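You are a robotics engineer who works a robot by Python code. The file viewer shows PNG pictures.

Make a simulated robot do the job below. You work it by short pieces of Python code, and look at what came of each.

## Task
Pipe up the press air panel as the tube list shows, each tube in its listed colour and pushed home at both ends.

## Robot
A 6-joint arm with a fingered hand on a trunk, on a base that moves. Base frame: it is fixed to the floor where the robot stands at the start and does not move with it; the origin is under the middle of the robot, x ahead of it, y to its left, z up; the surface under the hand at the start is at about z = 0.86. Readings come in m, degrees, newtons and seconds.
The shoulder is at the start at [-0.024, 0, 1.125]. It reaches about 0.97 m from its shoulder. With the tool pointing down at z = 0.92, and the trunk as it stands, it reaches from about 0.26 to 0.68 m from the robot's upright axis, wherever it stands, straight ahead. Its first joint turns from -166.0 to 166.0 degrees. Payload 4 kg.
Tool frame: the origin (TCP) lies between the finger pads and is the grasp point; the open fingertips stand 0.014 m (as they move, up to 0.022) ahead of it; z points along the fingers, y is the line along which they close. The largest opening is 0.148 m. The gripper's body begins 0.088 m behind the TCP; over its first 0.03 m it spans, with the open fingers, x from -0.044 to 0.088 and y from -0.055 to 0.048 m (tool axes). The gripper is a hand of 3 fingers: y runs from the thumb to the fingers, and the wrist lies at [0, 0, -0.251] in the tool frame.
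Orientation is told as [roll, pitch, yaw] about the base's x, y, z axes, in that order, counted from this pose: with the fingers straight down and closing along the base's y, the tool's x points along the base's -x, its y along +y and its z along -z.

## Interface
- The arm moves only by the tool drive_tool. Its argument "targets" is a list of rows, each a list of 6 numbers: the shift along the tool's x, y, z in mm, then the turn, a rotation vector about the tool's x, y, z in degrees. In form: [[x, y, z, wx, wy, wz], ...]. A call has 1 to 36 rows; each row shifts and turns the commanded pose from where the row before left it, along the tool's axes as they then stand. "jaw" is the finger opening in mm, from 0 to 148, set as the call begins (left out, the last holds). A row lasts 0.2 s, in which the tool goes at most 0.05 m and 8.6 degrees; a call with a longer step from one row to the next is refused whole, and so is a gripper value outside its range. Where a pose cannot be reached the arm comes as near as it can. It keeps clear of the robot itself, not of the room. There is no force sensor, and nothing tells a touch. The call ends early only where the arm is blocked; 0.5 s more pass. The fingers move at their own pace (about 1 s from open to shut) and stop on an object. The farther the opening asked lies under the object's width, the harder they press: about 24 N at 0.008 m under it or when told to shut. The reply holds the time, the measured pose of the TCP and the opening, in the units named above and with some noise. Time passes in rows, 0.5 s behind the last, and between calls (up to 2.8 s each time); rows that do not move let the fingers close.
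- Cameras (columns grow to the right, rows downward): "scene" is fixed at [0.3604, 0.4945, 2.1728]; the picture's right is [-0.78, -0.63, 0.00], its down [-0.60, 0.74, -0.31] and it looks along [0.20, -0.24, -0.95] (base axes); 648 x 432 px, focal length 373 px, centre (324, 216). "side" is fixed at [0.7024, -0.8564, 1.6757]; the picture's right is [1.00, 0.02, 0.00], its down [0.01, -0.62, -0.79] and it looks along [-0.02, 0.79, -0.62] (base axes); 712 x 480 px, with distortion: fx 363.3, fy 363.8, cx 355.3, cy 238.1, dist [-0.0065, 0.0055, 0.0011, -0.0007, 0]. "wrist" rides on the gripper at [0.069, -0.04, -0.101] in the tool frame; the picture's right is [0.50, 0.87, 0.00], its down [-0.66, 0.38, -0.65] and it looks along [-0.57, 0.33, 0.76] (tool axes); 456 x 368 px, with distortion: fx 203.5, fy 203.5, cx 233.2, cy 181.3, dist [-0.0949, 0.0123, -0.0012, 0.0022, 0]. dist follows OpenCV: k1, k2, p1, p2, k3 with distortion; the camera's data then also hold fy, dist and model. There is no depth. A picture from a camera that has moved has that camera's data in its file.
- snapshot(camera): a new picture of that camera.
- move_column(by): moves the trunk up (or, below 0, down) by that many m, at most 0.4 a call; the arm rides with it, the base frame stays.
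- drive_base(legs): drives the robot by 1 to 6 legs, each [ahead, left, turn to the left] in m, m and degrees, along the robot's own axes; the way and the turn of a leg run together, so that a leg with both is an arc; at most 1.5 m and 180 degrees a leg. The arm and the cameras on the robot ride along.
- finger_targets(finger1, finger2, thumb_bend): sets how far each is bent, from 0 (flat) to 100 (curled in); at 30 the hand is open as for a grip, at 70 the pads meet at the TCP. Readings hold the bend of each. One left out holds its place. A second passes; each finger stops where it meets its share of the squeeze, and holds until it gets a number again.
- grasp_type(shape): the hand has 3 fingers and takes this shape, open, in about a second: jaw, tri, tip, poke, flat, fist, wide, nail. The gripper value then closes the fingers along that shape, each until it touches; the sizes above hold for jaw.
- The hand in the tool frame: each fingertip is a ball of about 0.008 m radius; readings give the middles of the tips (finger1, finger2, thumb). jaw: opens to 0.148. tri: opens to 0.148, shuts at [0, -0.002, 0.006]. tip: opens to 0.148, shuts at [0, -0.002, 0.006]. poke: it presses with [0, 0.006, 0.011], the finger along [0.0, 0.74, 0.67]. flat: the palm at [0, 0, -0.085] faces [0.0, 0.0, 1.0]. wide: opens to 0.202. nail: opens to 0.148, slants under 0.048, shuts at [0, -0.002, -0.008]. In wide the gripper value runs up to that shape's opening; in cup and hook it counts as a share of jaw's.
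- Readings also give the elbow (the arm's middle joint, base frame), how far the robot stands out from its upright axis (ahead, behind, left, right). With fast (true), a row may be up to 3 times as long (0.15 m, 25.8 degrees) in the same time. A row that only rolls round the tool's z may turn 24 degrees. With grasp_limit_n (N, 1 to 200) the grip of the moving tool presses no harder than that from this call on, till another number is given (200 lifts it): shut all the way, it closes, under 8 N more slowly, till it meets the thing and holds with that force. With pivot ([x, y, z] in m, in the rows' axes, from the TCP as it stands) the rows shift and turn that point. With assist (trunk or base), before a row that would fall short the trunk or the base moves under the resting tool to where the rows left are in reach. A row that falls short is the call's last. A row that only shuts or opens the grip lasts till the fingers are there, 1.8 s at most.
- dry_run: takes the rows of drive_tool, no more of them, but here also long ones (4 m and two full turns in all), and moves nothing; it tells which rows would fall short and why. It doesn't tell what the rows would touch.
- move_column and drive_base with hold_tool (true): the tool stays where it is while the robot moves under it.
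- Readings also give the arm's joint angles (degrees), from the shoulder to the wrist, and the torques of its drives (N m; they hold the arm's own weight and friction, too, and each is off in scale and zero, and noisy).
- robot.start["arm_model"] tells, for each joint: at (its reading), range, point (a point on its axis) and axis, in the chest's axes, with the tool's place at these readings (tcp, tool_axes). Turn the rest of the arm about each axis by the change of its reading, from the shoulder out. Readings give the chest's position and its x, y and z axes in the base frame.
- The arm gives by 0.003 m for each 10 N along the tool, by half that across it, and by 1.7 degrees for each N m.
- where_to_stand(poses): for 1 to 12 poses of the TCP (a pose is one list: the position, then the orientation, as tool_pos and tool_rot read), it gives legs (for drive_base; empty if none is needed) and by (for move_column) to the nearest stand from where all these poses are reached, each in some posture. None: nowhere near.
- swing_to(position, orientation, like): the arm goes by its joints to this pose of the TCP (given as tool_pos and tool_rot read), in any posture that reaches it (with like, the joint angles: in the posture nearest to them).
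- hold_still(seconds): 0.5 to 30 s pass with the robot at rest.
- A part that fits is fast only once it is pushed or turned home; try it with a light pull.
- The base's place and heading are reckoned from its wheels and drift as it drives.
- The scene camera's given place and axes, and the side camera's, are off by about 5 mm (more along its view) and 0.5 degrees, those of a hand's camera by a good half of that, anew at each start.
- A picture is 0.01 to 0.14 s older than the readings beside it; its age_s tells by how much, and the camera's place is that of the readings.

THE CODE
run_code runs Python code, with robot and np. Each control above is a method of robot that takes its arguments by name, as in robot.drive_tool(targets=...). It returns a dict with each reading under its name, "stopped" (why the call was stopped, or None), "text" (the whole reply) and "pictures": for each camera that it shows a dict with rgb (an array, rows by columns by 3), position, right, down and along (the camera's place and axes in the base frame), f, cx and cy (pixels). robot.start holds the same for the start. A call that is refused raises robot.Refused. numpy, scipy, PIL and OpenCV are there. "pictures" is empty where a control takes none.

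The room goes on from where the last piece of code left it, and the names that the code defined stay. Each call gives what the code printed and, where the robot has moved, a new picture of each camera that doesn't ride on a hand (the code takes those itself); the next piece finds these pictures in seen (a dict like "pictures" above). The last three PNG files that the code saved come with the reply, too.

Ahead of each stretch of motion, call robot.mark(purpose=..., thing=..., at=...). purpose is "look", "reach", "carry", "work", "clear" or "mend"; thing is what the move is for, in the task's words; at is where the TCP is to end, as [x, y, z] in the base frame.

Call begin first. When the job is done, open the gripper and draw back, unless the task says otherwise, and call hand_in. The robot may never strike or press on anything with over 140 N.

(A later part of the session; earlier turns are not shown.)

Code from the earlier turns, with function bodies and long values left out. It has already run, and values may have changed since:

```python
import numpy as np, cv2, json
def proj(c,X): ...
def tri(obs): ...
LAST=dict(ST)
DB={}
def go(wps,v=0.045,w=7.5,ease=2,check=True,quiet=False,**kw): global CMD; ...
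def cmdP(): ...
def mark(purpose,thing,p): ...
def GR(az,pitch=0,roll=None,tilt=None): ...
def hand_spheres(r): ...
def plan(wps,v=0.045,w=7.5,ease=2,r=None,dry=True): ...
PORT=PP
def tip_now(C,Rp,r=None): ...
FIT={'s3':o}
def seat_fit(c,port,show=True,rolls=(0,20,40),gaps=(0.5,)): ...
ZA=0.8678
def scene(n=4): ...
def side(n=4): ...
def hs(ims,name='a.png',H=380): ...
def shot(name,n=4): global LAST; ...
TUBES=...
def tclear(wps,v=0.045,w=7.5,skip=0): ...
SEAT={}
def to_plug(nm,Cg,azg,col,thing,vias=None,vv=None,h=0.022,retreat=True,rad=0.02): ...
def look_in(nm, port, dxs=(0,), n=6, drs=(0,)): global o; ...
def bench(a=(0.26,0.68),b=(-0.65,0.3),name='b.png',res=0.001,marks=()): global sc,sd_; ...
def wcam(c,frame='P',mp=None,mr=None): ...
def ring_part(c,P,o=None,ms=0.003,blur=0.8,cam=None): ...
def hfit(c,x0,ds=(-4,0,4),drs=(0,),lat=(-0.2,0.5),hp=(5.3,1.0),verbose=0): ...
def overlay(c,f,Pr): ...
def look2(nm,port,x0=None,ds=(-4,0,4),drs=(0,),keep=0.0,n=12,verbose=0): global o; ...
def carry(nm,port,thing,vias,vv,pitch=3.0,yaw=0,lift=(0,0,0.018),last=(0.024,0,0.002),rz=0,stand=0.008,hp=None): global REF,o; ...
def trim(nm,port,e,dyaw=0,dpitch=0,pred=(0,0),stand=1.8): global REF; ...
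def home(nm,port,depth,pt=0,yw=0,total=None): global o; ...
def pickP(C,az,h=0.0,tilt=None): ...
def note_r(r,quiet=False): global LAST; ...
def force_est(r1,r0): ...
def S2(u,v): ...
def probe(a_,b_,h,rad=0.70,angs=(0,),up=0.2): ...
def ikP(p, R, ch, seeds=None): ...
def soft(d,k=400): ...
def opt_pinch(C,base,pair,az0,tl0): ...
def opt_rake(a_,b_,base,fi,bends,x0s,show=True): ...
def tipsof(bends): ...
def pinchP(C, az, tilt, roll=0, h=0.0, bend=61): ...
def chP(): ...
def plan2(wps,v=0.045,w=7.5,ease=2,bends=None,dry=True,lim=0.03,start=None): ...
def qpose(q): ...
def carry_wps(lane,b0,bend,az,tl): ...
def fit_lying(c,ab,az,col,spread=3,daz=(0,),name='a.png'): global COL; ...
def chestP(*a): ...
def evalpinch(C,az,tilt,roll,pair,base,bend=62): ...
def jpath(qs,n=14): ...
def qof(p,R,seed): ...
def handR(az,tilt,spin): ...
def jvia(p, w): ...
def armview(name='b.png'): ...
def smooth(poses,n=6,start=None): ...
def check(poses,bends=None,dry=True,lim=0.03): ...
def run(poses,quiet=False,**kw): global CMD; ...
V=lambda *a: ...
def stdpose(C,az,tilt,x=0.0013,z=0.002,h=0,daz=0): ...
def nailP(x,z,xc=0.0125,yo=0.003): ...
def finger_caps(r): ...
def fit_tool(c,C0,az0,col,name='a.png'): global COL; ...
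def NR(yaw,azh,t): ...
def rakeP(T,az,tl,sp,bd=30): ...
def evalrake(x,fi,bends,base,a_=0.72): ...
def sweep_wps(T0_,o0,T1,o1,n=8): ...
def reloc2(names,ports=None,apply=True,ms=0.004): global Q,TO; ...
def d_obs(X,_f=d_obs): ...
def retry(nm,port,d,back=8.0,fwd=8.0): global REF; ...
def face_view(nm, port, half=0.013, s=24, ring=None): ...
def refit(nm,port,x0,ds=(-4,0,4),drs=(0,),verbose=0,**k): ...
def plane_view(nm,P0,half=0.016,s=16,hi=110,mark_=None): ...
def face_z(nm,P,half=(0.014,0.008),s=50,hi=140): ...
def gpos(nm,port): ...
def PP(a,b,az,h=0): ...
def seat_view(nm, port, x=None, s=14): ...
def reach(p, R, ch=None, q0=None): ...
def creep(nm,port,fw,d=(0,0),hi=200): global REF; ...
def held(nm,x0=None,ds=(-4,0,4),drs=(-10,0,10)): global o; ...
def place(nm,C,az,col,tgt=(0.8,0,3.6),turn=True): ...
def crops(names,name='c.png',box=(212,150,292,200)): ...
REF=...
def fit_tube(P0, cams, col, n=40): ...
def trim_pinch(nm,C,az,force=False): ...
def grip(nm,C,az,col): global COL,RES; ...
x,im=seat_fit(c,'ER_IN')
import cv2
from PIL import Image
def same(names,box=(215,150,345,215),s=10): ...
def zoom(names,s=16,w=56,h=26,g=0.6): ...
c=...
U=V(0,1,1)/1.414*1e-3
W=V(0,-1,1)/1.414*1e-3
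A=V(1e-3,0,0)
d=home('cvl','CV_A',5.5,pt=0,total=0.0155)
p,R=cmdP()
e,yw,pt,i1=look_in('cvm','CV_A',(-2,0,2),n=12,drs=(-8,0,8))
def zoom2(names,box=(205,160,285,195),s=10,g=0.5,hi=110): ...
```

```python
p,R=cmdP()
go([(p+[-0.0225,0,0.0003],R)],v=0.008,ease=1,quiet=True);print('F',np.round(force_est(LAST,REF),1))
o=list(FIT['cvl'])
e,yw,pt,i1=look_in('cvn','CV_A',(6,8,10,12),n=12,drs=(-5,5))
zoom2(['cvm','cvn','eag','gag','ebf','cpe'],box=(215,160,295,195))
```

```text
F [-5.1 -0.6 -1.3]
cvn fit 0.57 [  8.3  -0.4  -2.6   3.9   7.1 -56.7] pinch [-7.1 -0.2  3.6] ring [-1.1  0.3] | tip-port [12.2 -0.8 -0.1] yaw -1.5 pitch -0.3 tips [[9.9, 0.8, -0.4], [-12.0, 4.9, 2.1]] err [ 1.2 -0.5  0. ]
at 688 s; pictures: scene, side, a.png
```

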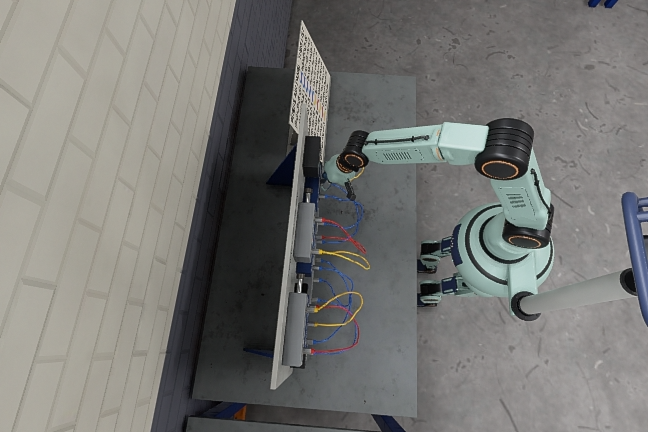

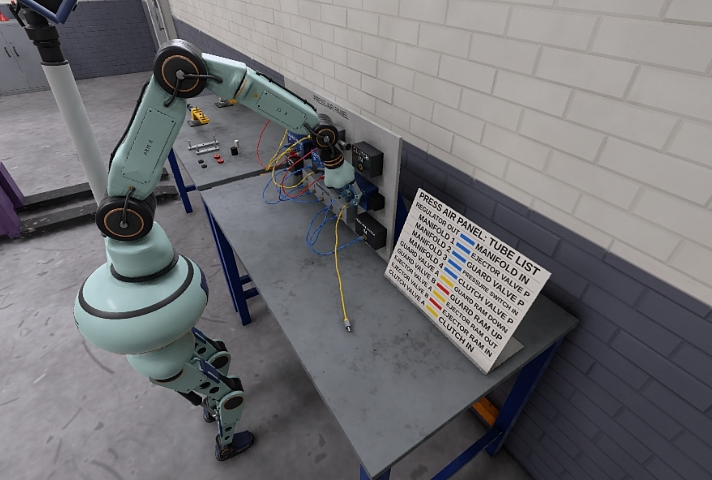

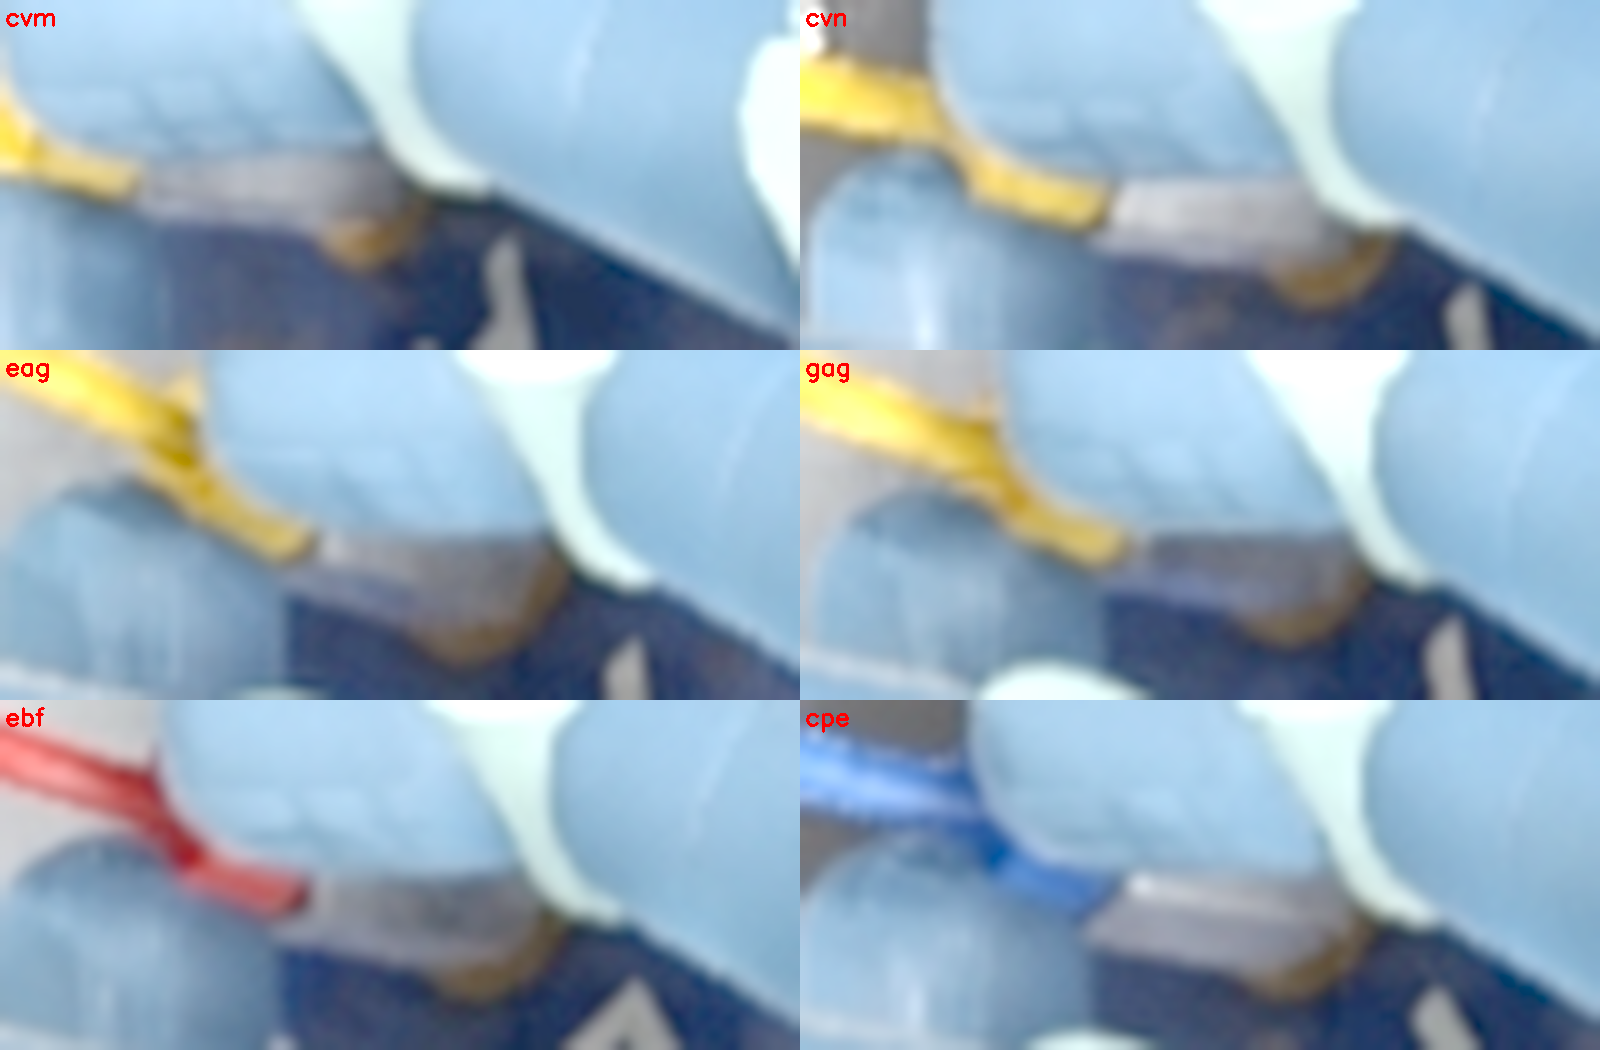

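```python
mark('clear','yellow tube 10 at CLUTCH VALVE A',cmdP()[0]); note_r(robot.finger_targets(finger1=61,finger2=61),True); c=shot('cvns',10); x,im=seat_fit(c,'CV_A'); SEAT['CV_A']=x; print({k:round(float(v[2]),1) for k,v in SEAT.items()}); crops(['cvns','ebfs','eags']); hs([im],H=400)
```

```text
CV_A seat: cost 0.63 gap 1.6 mm ring [-0.1 -0.4] roll,yaw,pitch [64.5 -1.5  0.9]
Traceback (most recent call last):
  File "code415", line 1, in <module>
    mark('clear','yellow tube 10 at CLUTCH VALVE A',cmdP()[0]); note_r(robot.finger_targets(finger1=61,finger2=61),True); c=shot('cvns',10); x,im=seat_fit(c,'CV_A'); SEAT['CV_A']=x; print({k:round(float(v[2]),1) for k,v in SEAT.items()}); crops(['cvns','ebfs','eags']); hs([im],H=400)
                                                                                                                                                                                                           ~^^^
TypeError: 'NoneType' object is not subscriptable
at 689 s; pictures: scene, side
```

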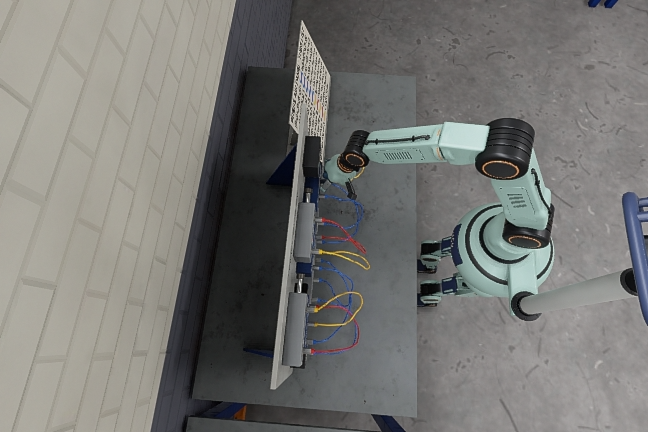

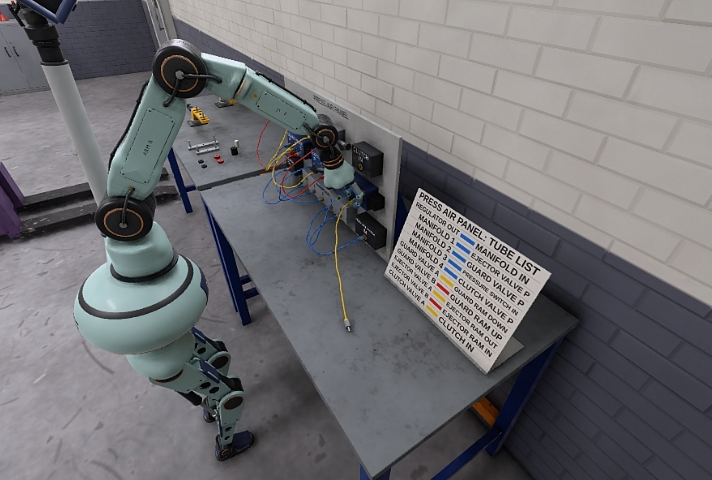

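```python
print({k:(None if v is None else np.round(v,1).tolist()) for k,v in SEAT.items()})
crops(['cvns','ebfs','cpes']); hs([im],H=400)
bench(a=(0.30,0.66),b=(-0.70,-0.15),res=0.0006)
```

```text
{'M2': [0.3, 0.0, -0.1, 10.0, 1.1, 0.6], 'M1': [0.5, 0.4, 0.7, -8.3, 1.0, -0.1], 'EV_P': [-0.4, 0.1, 0.2, 16.9, 0.5, 1.0], 'GV_P': [0.0, -0.4, 0.2, 35.8, -0.4, 1.0], 'M3': [-0.3, -0.1, 0.5, 55.3, -0.2, 0.2], 'PS': [0.4, 0.1, 0.2, 25.6, -0.1, 0.8], 'REG': None, 'M_IN': None, 'M4': [-0.0, -0.6, 0.3, -2.5, 0.9, 0.8], 'CV_P': [-0.8, -0.1, 1.4, -8.8, -0.5, 0.2], 'GV_A': [0.3, 0.4, -0.1, 12.3, -0.1, 1.1], 'GV_B': [-0.1, 0.0, 0.4, 3.9, 0.6, 0.6], 'GR_DN': [0.9, 0.1, 0.3, 42.6, 1.1, -1.0], 'GR_UP': [0.0, 0.5, 0.6, 12.5, -1.5, 0.8], 'EV_A': [-0.6, -0.0, 0.3, 4.2, -0.8, 1.6], 'EV_B': [-0.4, -0.9, 1.1, 3.8, -0.5, 0.1], 'ER_OUT': [-0.4, 0.5, 0.5, 52.6, -1.5, 0.6], 'CV_A': [-0.1, -0.4, 1.6, 64.5, -1.5, 0.9]}
at 689 s; pictures: c.png, a.png, b.png
```

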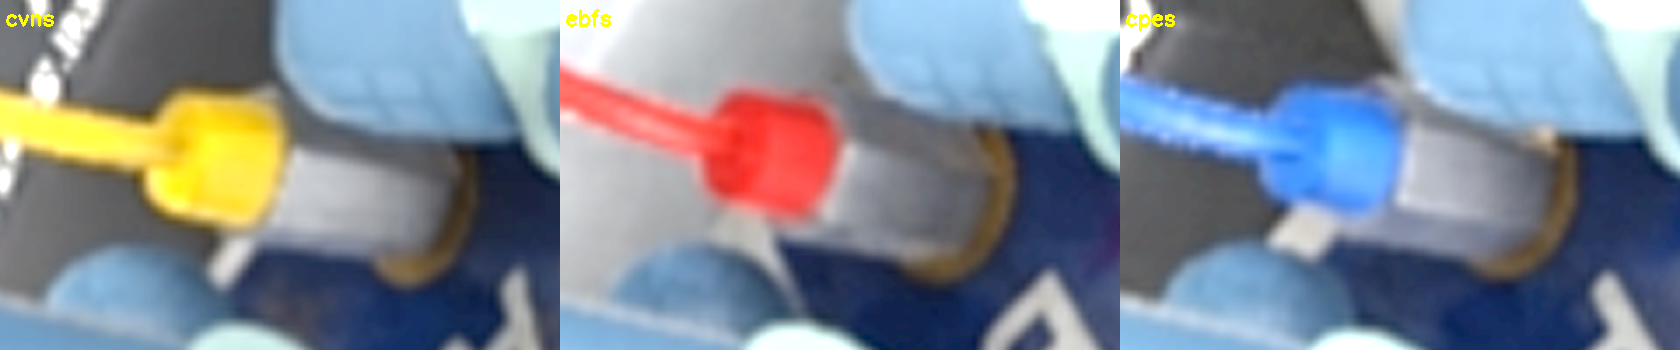

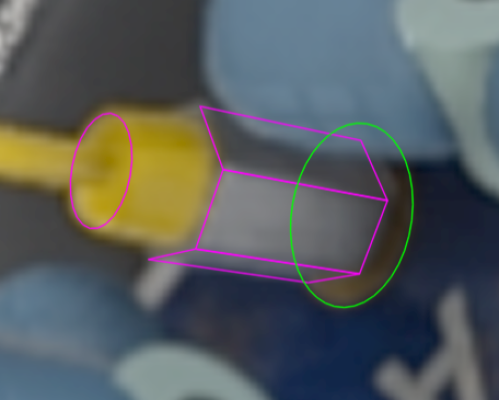

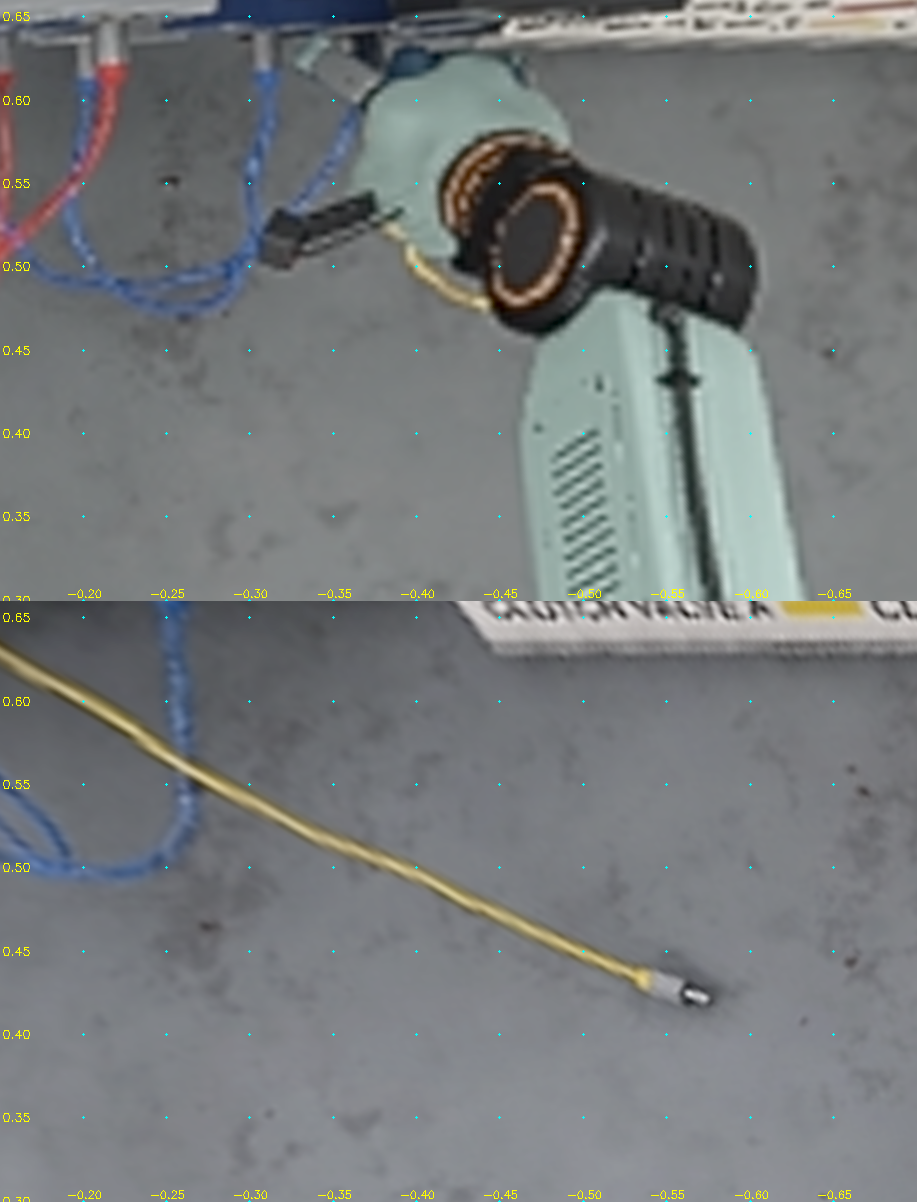

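```python
c=shot('cvns2',30)
for g in (0,1.5,3):
    x,im=seat_fit(c,'CV_A',rolls=(4,),gaps=(g,))
SEAT['ER_IN']=np.array([-1.3514,-1.0719,1.2926,65.929,-0.5621,0.6021])
L=[('cvns2','CV_A'),('ebfs','EV_B'),('cpes','CV_P'),('eags','EV_A'),('gags','GV_A'),('gbgs','GV_B'),('eiks','ER_IN'),('eois','ER_OUT')]
out=[]
for n_,p_ in L:
    I=seat_view(n_,p_)
    for k in (-21,0,10):cv2.line(I,((k+36)*14,0),((k+36)*14,I.shape[0]),(255,0,255),1)
    out.append(I)
Image.fromarray(np.vstack([np.hstack(out[i:i+2]) for i in range(0,8,2)])).save('a.png')
```

```text
CV_A seat: cost 0.62 gap 1.4 mm ring [-0.3 -0.7] roll,yaw,pitch [ 3.3 -1.9  0.5]
CV_A seat: cost 0.62 gap 1.3 mm ring [-0.3 -0.6] roll,yaw,pitch [ 4.8 -1.3  1. ]
CV_A seat: cost 0.62 gap 2.0 mm ring [ 0.3 -0.3] roll,yaw,pitch [ 5.2 -1.5  0.3]
at 689 s; pictures: a.png
```

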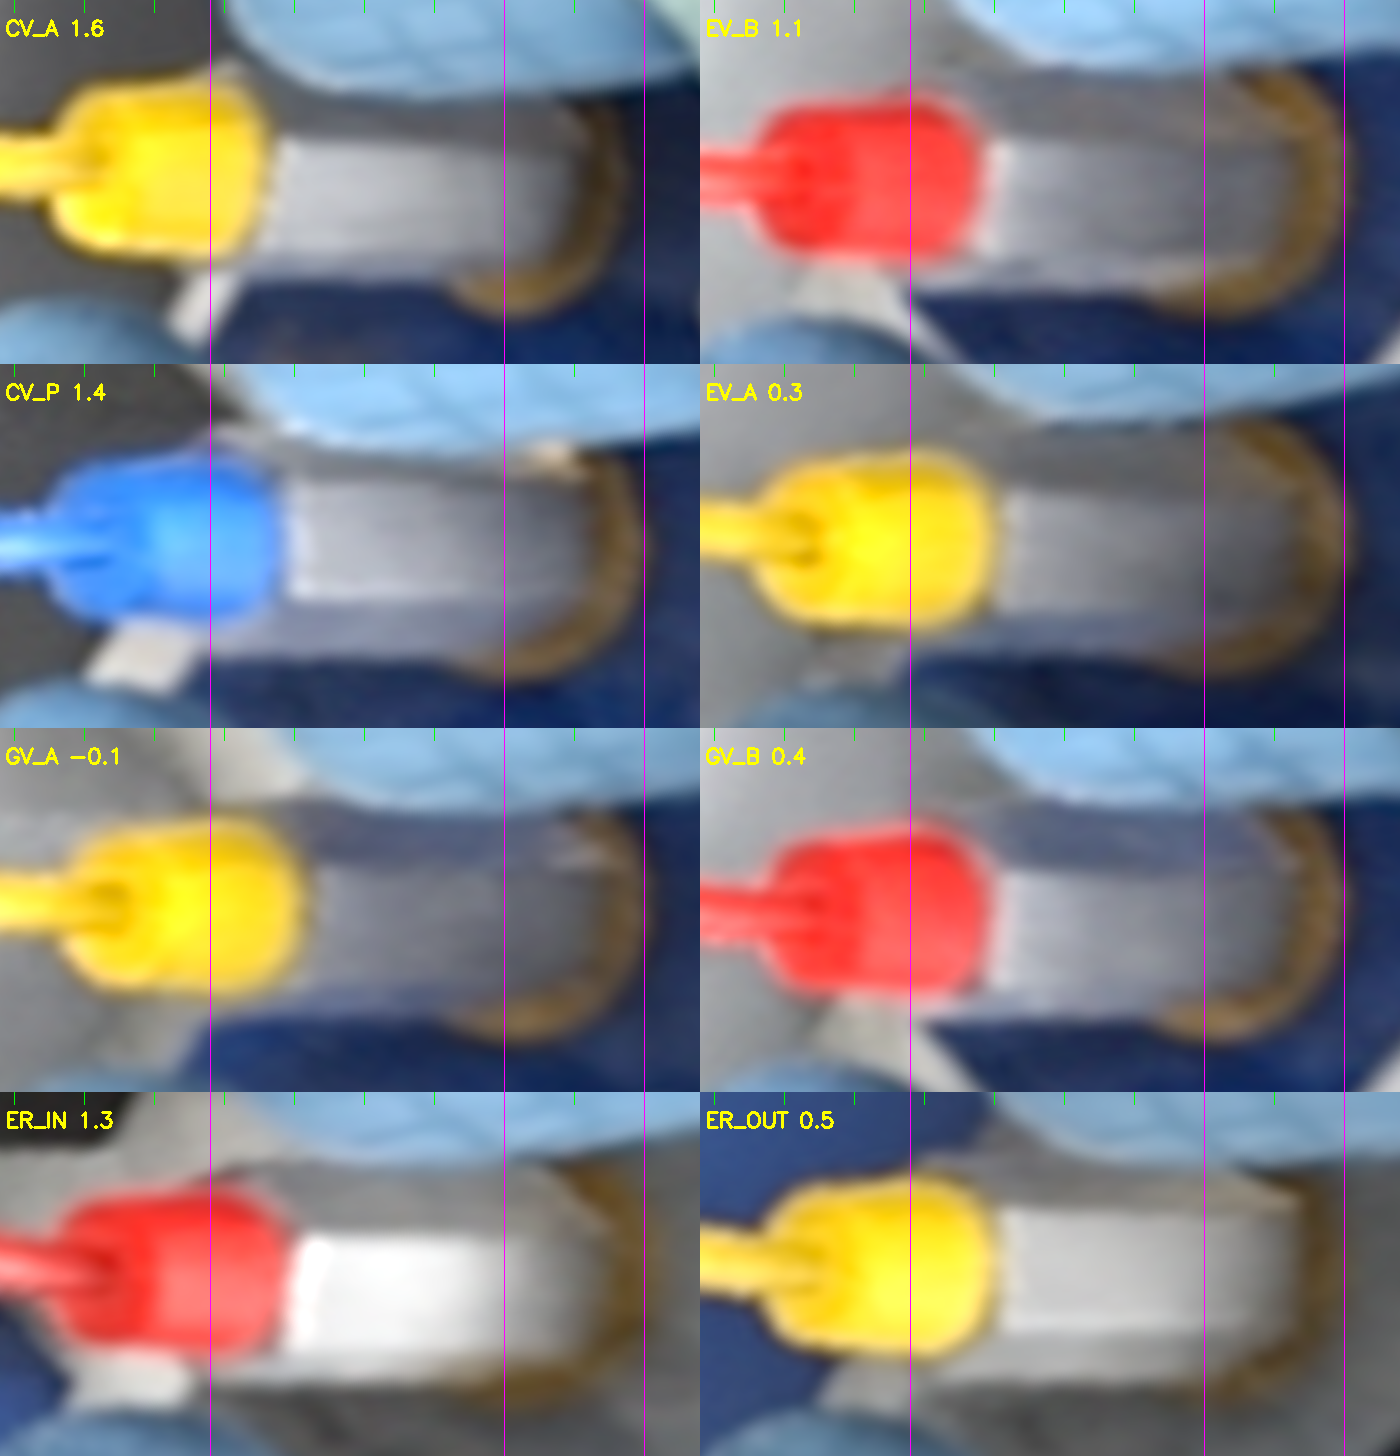

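```python
sc,sd=scene(),side();cw=wcam(DB['cvns2'])
def ymask(I):
    I=I.astype(np.float32);return ((I[...,0]+I[...,1])/2-I[...,2]>35)&(I[...,1]>0.65*I[...,0])
ims=[]
for cam,bx,s in((sc,(335,130,395,200),7),(sd,(310,190,370,345),3.2),(cw,(0,0,456,368),1.33)):
    I=cam['rgb'][bx[1]:bx[3],bx[0]:bx[2]];ims.append(cv2.resize(I,None,fx=s,fy=s,interpolation=cv2.INTER_CUBIC))
hs(ims,H=600)
```

```text
at 689 s; pictures: a.png
```

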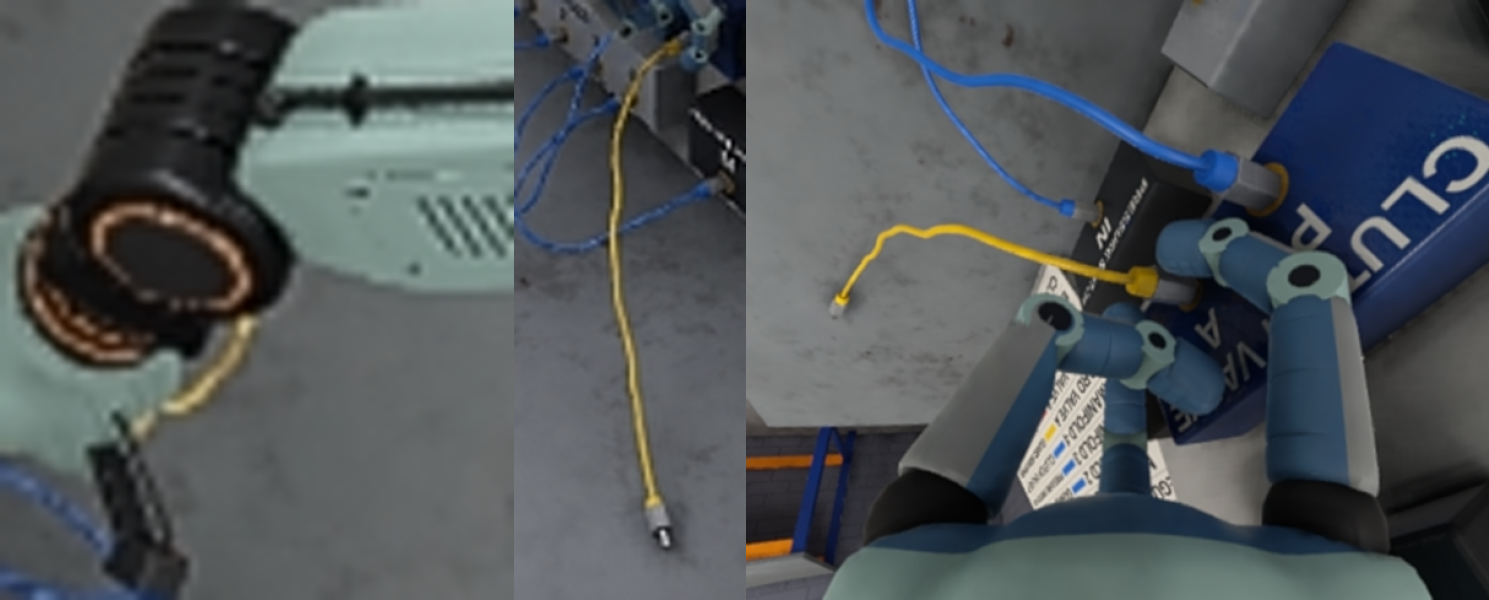

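```python
from scipy import ndimage as ndi, optimize as opt
def ypix(cam,bx):
    m=ymask(cam['rgb']);M=np.zeros_like(m);M[bx[1]:bx[3],bx[0]:bx[2]]=True;m&=M
    yy,xx=np.nonzero(m);return np.c_[xx,yy].astype(float)
Ps=ypix(sd,(325,203,356,325));Pw=ypix(cw,(45,130,235,190));Pc=ypix(sc,(352,166,370,180));print(len(Ps),len(Pw),len(Pc))
A0=PORT['CV_A']-[0.029,0,0]
Bend,_=tri([(sd,np.array([346.2,320.0])),(cw,np.array([58.5,184.0]))]);print('collar',Bend,_)
N=17
X0=np.array([A0+(Bend-A0)*s+np.sin(np.pi*s)*V(-0.03,0.03,-0.01) for s in np.linspace(0,1,N)])
def seg_d(Pp,U):
    a,b=U[:-1],U[1:];d=b-a;t=np.clip(((Pp[:,None]-a)*d).sum(2)/(d*d).sum(1),0,1)
    return np.linalg.norm(Pp[:,None]-a-t[...,None]*d,axis=2).min(1)
def fun(x):
    X=np.vstack([A0,x.reshape(-1,3),Bend]);L=np.linalg.norm(np.diff(X,axis=0),axis=1)
    return np.r_[seg_d(Ps,proj(sd,X))*.5,seg_d(Pw,proj(cw,X))*.25,seg_d(Pc,proj(sc,X))*.5,(L-L.mean())*2000,np.diff(X,2,axis=0).ravel()*300]
r=opt.least_squares(fun,X0[1:-1].ravel(),max_nfev=40);X=np.vstack([A0,r.x.reshape(-1,3),Bend]);print(np.round(X,3),np.linalg.norm(np.diff(X,axis=0),axis=1).sum())
Y10=np.vstack([np.linspace(X[i],X[i+1],6)[:-1] for i in range(N-1)])
tipf,_=tri([(sd,np.array([349.0,330.2])),(cw,np.array([54.0,194.0]))]);print(tipf,_)
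C2=V(0.433,-0.541,ZA)
S,nf=hand_spheres(LAST)
for az in(-107,):
  for h in (0,0.02):
    pk,Rk=pickP(C2,az,h);Z=pk+S[:,:3]@Rk.T;d=np.linalg.norm(Z[:,None]-Y10[None,:-5],axis=2).min(1)-S[:,3]-0.002
    print(h,[(int(j),round(d[j]*1e3)) for j in np.argsort(d)[:5]],nf,len(S))
```

```text
255 1418 25
collar [ 0.4314 -0.5409  0.87  ] [array([-0.4,  0.1]), array([0.7, 0.3])]
[[ 0.603 -0.288  1.061]
 [ 0.582 -0.292  1.052]
 [ 0.562 -0.299  1.039]
 [ 0.546 -0.307  1.023]
 [ 0.534 -0.318  1.005]
 [ 0.525 -0.335  0.99 ]
 [ 0.516 -0.35   0.974]
 [ 0.506 -0.363  0.956]
 [ 0.498 -0.378  0.938]
 [ 0.49  -0.395  0.923]
 [ 0.482 -0.413  0.909]
 [ 0.477 -0.433  0.897]
 [ 0.468 -0.453  0.886]
 [ 0.458 -0.474  0.879]
 [ 0.448 -0.496  0.874]
 [ 0.438 -0.518  0.872]
 [ 0.431 -0.541  0.87 ]] 0.3876835848434397
[ 0.4201 -0.573   0.8679] [array([-0.5,  0.1]), array([0.9, 0.3])]
0 [(32, 9), (31, 10), (30, 13), (29, 15), (28, 18)] 36 54
0.02 [(32, 29), (31, 30), (0, 31), (12, 31), (30, 33)] 36 54
at 689 s; pictures: none, as the robot has not moved
```

```python
TUBES['y10']=Y10[3:-12]
TG=np.array([1.2,0,3.3]);AX=-0.0019
p,R=cmdP();Cg=V(0.431,-0.543,ZA);ph,Rh=pickP(Cg,-109,0.02)
vias=[(V(0.535,-0.345,1.10),GR(-18)),(V(0.465,-0.49,1.02),GR(-78))]
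wps=[(p+[-0.016,0,0.024],R)]+vias+[(ph+[0,0,0.02],Rh),(ph,Rh)];v=[0.018,0.035,0.045,0.045,0.022]
tclear(wps,v,skip=2);print(plan(wps,v))
```

```text
tubes {'y10': (26, 2, 'finger')} of 19
n 19 maxerr 0.0 qmin [ 13.  13.   0.  99. -42.  23. -13.] qmax [ 31.  44.   0. 114.   6.  37. 113.] dq [ 3.  4.  0.  5.  7.  5. 12.]
clear mm: {'finger-mid': (8, 0), 'finger-top': (30, 0), 'hand-top': (18, 0), 'finger-table': (23, 18)}
True
at 689 s; pictures: scene, side
```

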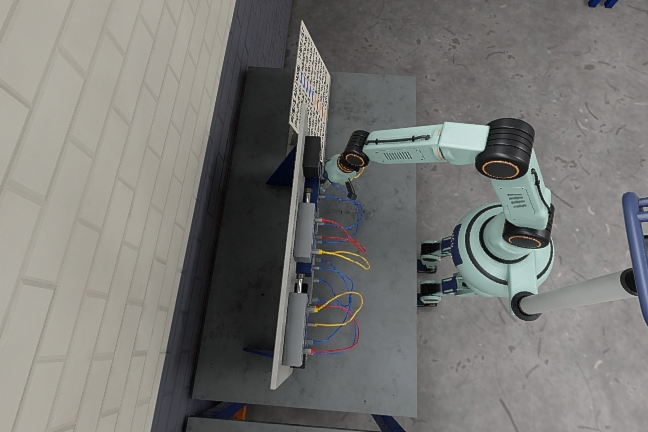

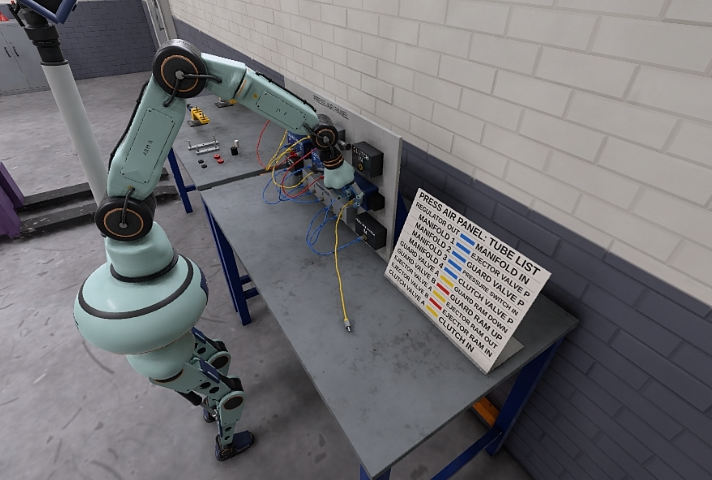

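```python
res=to_plug('cla',(0.431,-0.543),-109,'yellow','yellow tube 10, second plug',vias=vias,vv=[0.035,0.045],h=0.02)
print(res)
```

```text
tubes {'y10': (26, 2, 'finger')} of 19
n 19 maxerr 0.0 qmin [ 13.  13.   0.  99. -42.  23. -13.] qmax [ 31.  44.   0. 114.   6.  37. 113.] dq [ 3.  4.  0.  5.  7.  5. 12.]
clear mm: {'finger-mid': (8, 0), 'finger-top': (30, 0), 'hand-top': (18, 0), 'finger-table': (23, 18)}
t 692.8 stop None P [ 0.4359 -0.5315  0.8897] err [ 0.8 -0.4 -1.9] q [31.2, 43.9, 0.0, 100.3, -42.4, 33.6, 113.4]
cla lie [ 429.2 -542.6  867.9 -106.     1.9   19.9] cost 0.57 tips [[2.9, 22.4, 21.7], [-0.0, -19.7, 21.6]] err [-0.3 -0.3 -1.5]
(array([ 0.429 , -0.5427,  0.8678]), np.float64(-106.00991611640458))
at 693 s; pictures: scene, side, a.png
```

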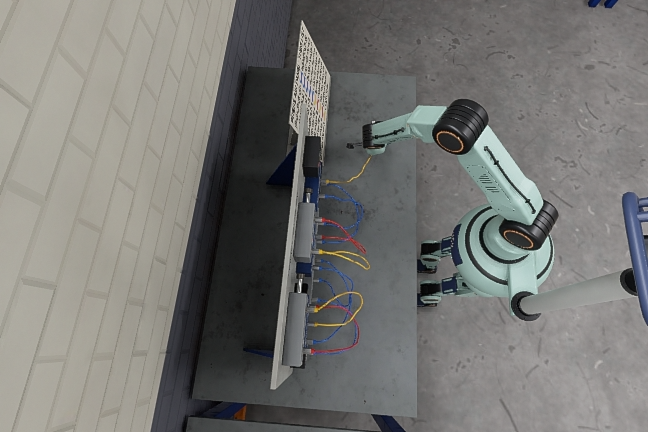

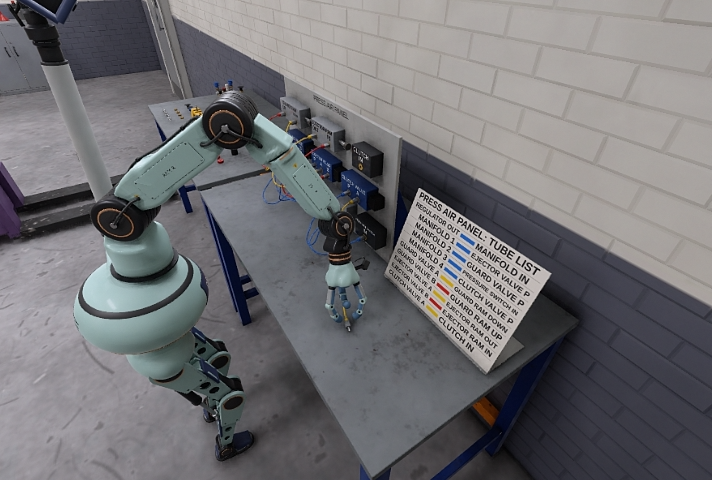

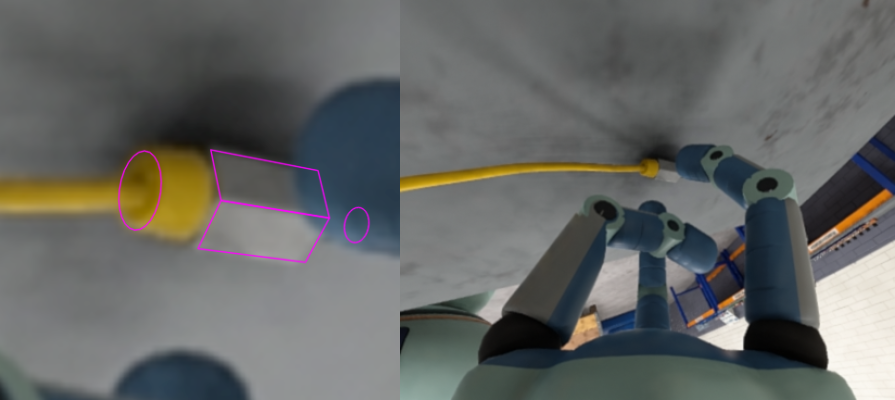

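```python
C,az=res
ok=grip('clb',C,az,'yellow');print(ok)
```

```text
clb lie [ 429.4 -541.4  867.6 -107.9    0.2   18.6] cost 0.59 tips [[2.0, 20.9, 1.9], [2.8, -21.3, 1.9]] err [ 0.  -0.  -1.3]
trim mm [0.4 0.8 0.9] deg 1.9
clb2 lie [ 429.  -542.1  867.7 -108.2    0.6   17.9] cost 0.59 tips [[0.4, 20.9, 2.9], [1.3, -21.3, 2.9]] err [-0.4 -0.2 -1.2]
pinch [[10.0, 2.3, -0.1], [-11.8, 1.6, -0.1]] [71.0, 71.0, 100.0] dz -1.3
  0.609 [ 6.4 -0.7 -4.4  4.2  5.9 13.4]
  0.633 [ 6.  -0.7 -4.2  5.   5.1 13.1]
  0.648 [ 5.1 -0.4 -4.1  1.2  1.4 11.5]
pinch at [-6.   0.3  5.5] [ 6.2 -0.7 -4.3  4.6  5.5 13.2]
True
at 695 s; pictures: scene, side, a.png
```

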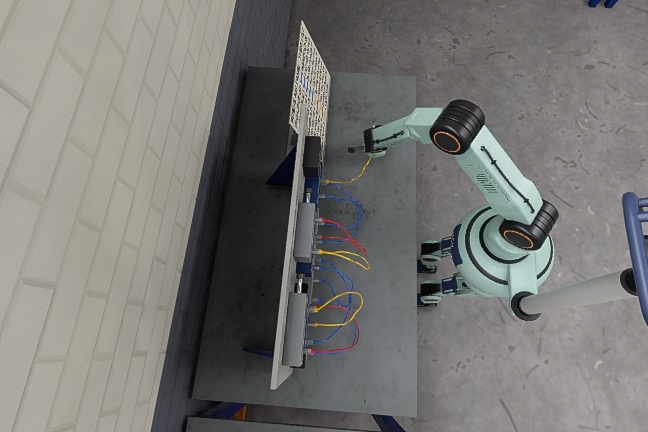

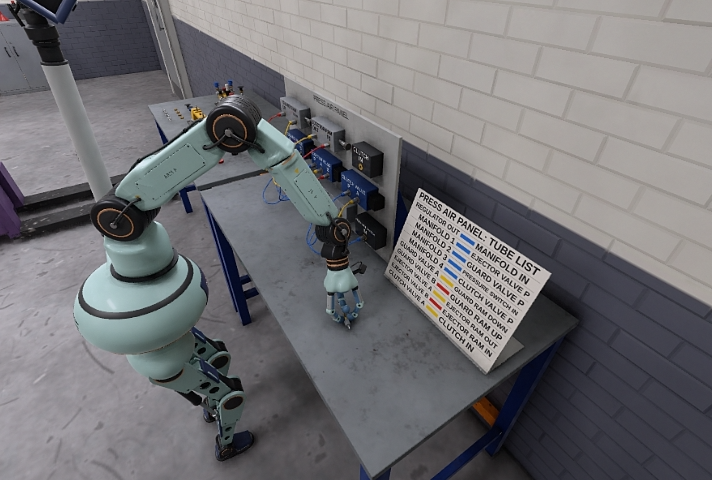

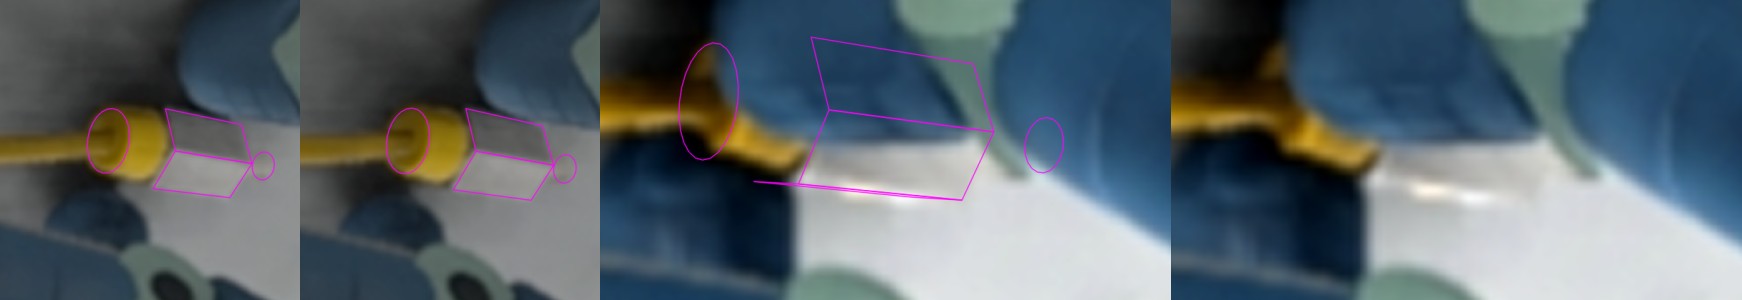

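```python
TUBES.pop('y10',None)
PORT['CL_IN']=PORT['CL_IN']+V(0,-0.0015,-0.001)
res=carry('clc','CL_IN','yellow tube 10, second plug to CLUTCH IN',[(V(0.452,-0.505,0.99),GR(-88)),(V(0.495,-0.45,1.12),GR(-48)),(V(0.535,-0.35,1.18),GR(-10))],[0.035,0.04,0.035],pitch=7,yaw=2,stand=0.012,lift=(0.003,0.007,0.018))
print(res)
```

```text
tubes {} of 21
n 21 maxerr 0.0 qmin [ 17.   8.   0.  92. -46.  29. -21.] qmax [ 31.  45.   0. 110.  10.  52. 115.] dq [ 3.  5.  0.  4.  6.  5. 12.]
clear mm: {'finger-table': (8, 0), 'finger-top': (30, 20)}
t 700.1 stop None P [ 0.5794 -0.3032  1.1855] err [-1.6 -1.3 -0.4] q [16.9, 14.3, 0.0, 92.4, 7.6, 51.4, -19.3]
  0.703 [ 6.9 -0.  -4.3 -2.3 10.7 10.1]
  0.706 [ 6.8  0.1 -4.3 -1.2 11.6 12.4]
  0.708 [ 7.1 -0.4 -4.9 -6.8  3.9 13.5]
  0.748 [ 6.7  0.2 -4.  -0.6 13.1  8.8]
clc 0.70 [ 6.9 -0.1 -4.5 -3.5  8.7 12. ] sp 9.1 pinch [-6.3 -1.2  6.2] ring [ 1.2 -0.5] 22/42 | tip-ring [-11.1  -4.9  -0.8] u -4.0 v 2.9 yaw -5.4 pitch 2.4 | tips [[10.0, 2.3, -0.1], [-11.8, 1.6, -0.1]] err [-1.8 -1.2 -1.9]
(array([-11.0618,  -4.9341,  -0.7693]), np.float64(-5.38356745581525), np.float64(2.361251167555799))
at 700 s; pictures: scene, side, a.png
```

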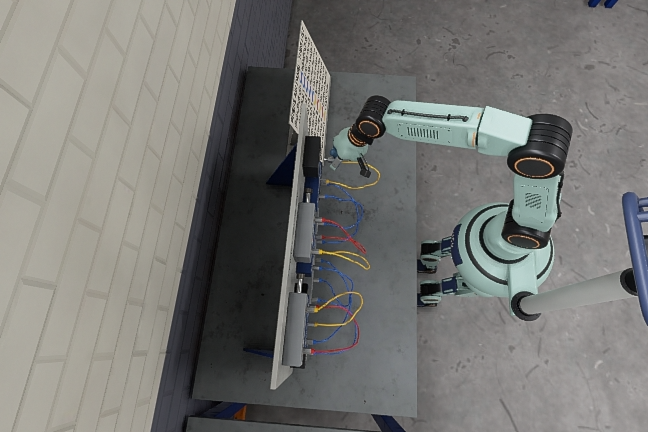

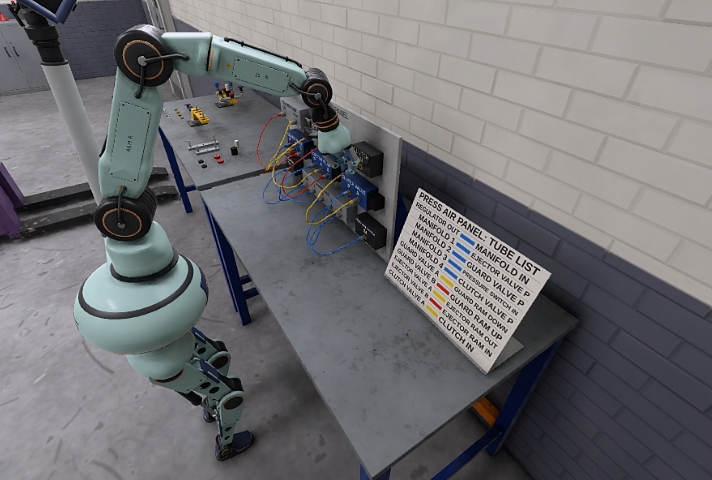

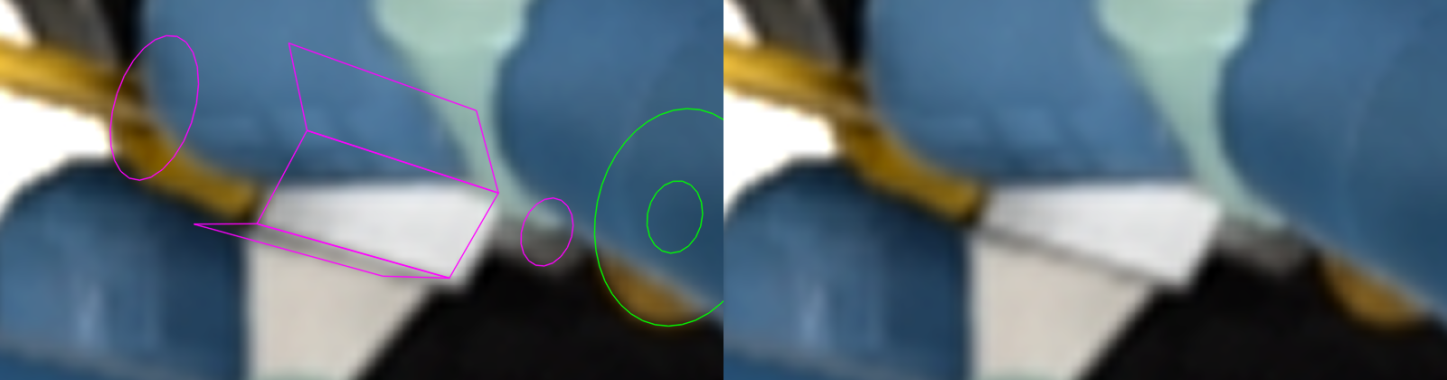

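```python
c=shot('clc2',24)
t=wcam(c,'T');G=np.mean(c['r']['fingertips'][:2],0);B=GR(0).T
x0=np.array([6.8,0,-4.3,-1.5,11.5,11])
f,sp=hfit(c,x0,ds=(-3,0,3,6),drs=(-6,0,6),verbose=12)
o=FIT['clc2']=f
rg=ring_part(c,PORT['CL_IN'],f);tp,yw,pt=tip_now(f[3],f[4]);e=(tp-rg['P'])*1e3;print(np.round(f[1],1),rg['x'],e,yw,pt)
hs([overlay(c,f,rg['P'])],H=420)
```

```text
0.735 [ 6.9 -0.1 -4.2 -1.  12.8  7.1]
  0.737 [ 6.9 -0.  -4.2 -1.1 12.5  8.9]
  0.753 [ 6.5  0.3 -3.9  0.7 14.1  9.5]
  0.757 [ 6.8  0.1 -4.1 -2.2 11.   9.8]
  0.759 [ 7.  -0.1 -4.4 -1.9 11.4 10.8]
  0.770 [ 6.9  0.  -4.2  0.3 14.   9.1]
  0.772 [ 6.8  0.2 -4.1  0.3 13.8  9.8]
  0.774 [ 6.5  0.3 -4.1  1.4 14.9 12. ]
  0.781 [ 6.6  0.3 -4.1  0.1 13.5 11. ]
  0.782 [ 6.3  0.6 -3.8  1.4 14.6 13.7]
  0.786 [ 6.8  0.1 -4.2 -0.1 13.1 11.5]
  0.788 [ 6.8  0.1 -4.3  2.  15.5 12.9]
[ 6.8  0.  -4.2 -1.1 12.3  9.2] [ 1.2338 -0.5178] [-11.1735  -3.4027   1.7243] -3.0207240205934056 5.950859042138858
at 700 s; pictures: a.png
```

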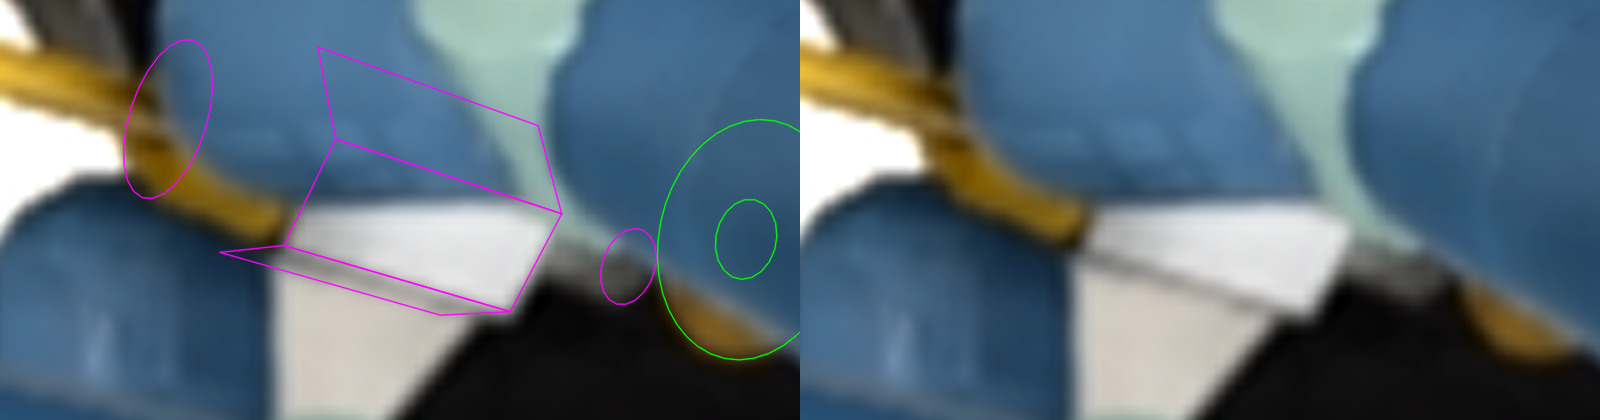

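```python
mark('work','yellow tube 10 into CLUTCH IN',cmdP()[0]+[0.026,0.002,0.001])
e,yw,pt,i1=trim('cld','CL_IN',e,2.5,-4.2,(0,0),stand=2.8)
Pr=gpos('cld','CL_IN');J,I=face_z('cld',Pr,hi=160);hs([i1,J],H=300)
```

```text
cld 0.77 [ 7.1 -0.  -4.1  1.  13.6 13.3] sp 1.5 pinch [-6.1 -0.9  6.3] ring [0.4 1.2] 94/28 | tip-ring [-2.2  0.1 -0.7] u -0.4 v -0.6 yaw 1.0 pitch 2.6 | tips [[10.0, 2.3, -0.1], [-11.8, 1.6, -0.1]] err [-1.3 -2.4 -0.8]
  G-ring [-42.5  -1.4   3.8] u 1.7 v 3.6 TCP [ 588.21 -303.06 1185.83]
at 701 s; pictures: scene, side, a.png
```

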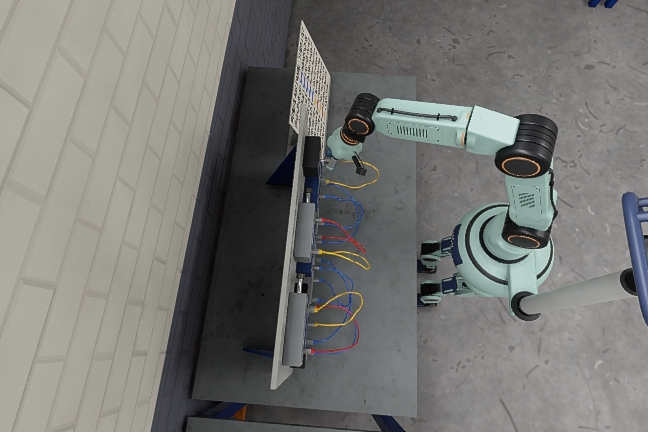

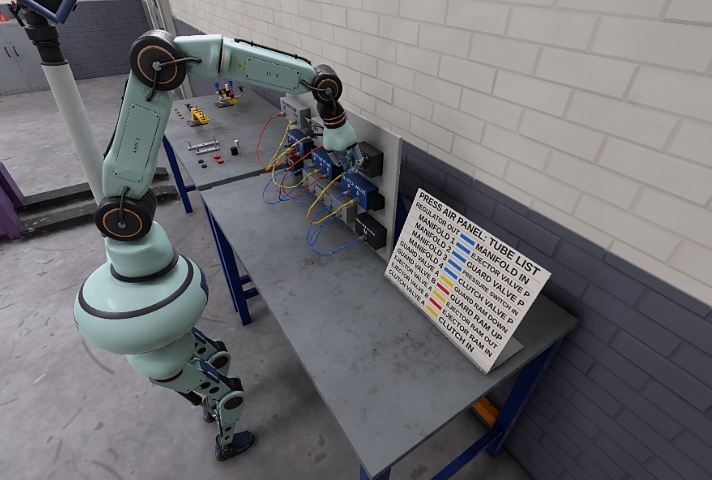

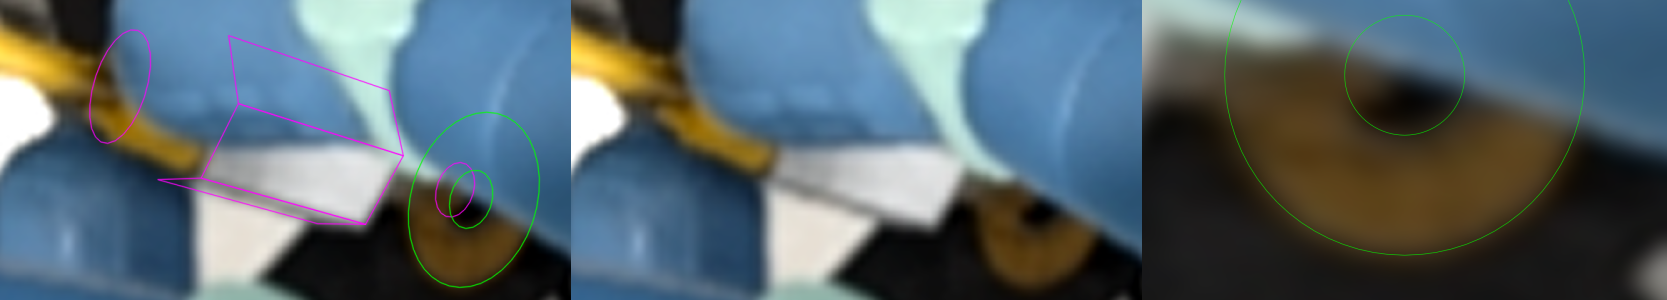

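```python
e=creep('cle','CL_IN',2.0,(-0.35,0.35),hi=160)
```

```text
F [ 0.5 -0.2 -0.1]
cle 0.79 [ 7.3  0.2 -4.1  1.5 14.6 13.2] sp 1.0 pinch [-6.2 -0.9  6.4] ring [ 1.3 -0.6] 67/25 | tip-ring [0.1 1.1 1.3] u 1.7 v 0.2 yaw 1.9 pitch 3.6 | tips [[10.0, 2.3, -0.1], [-11.8, 1.6, -0.1]] err [-1.2 -0.9 -1.6]
  G-ring [-40.3  -1.1   5.2] u 2.9 v 4.4 TCP [ 590.34 -301.92 1185.41]
at 702 s; pictures: scene, side, a.png
```

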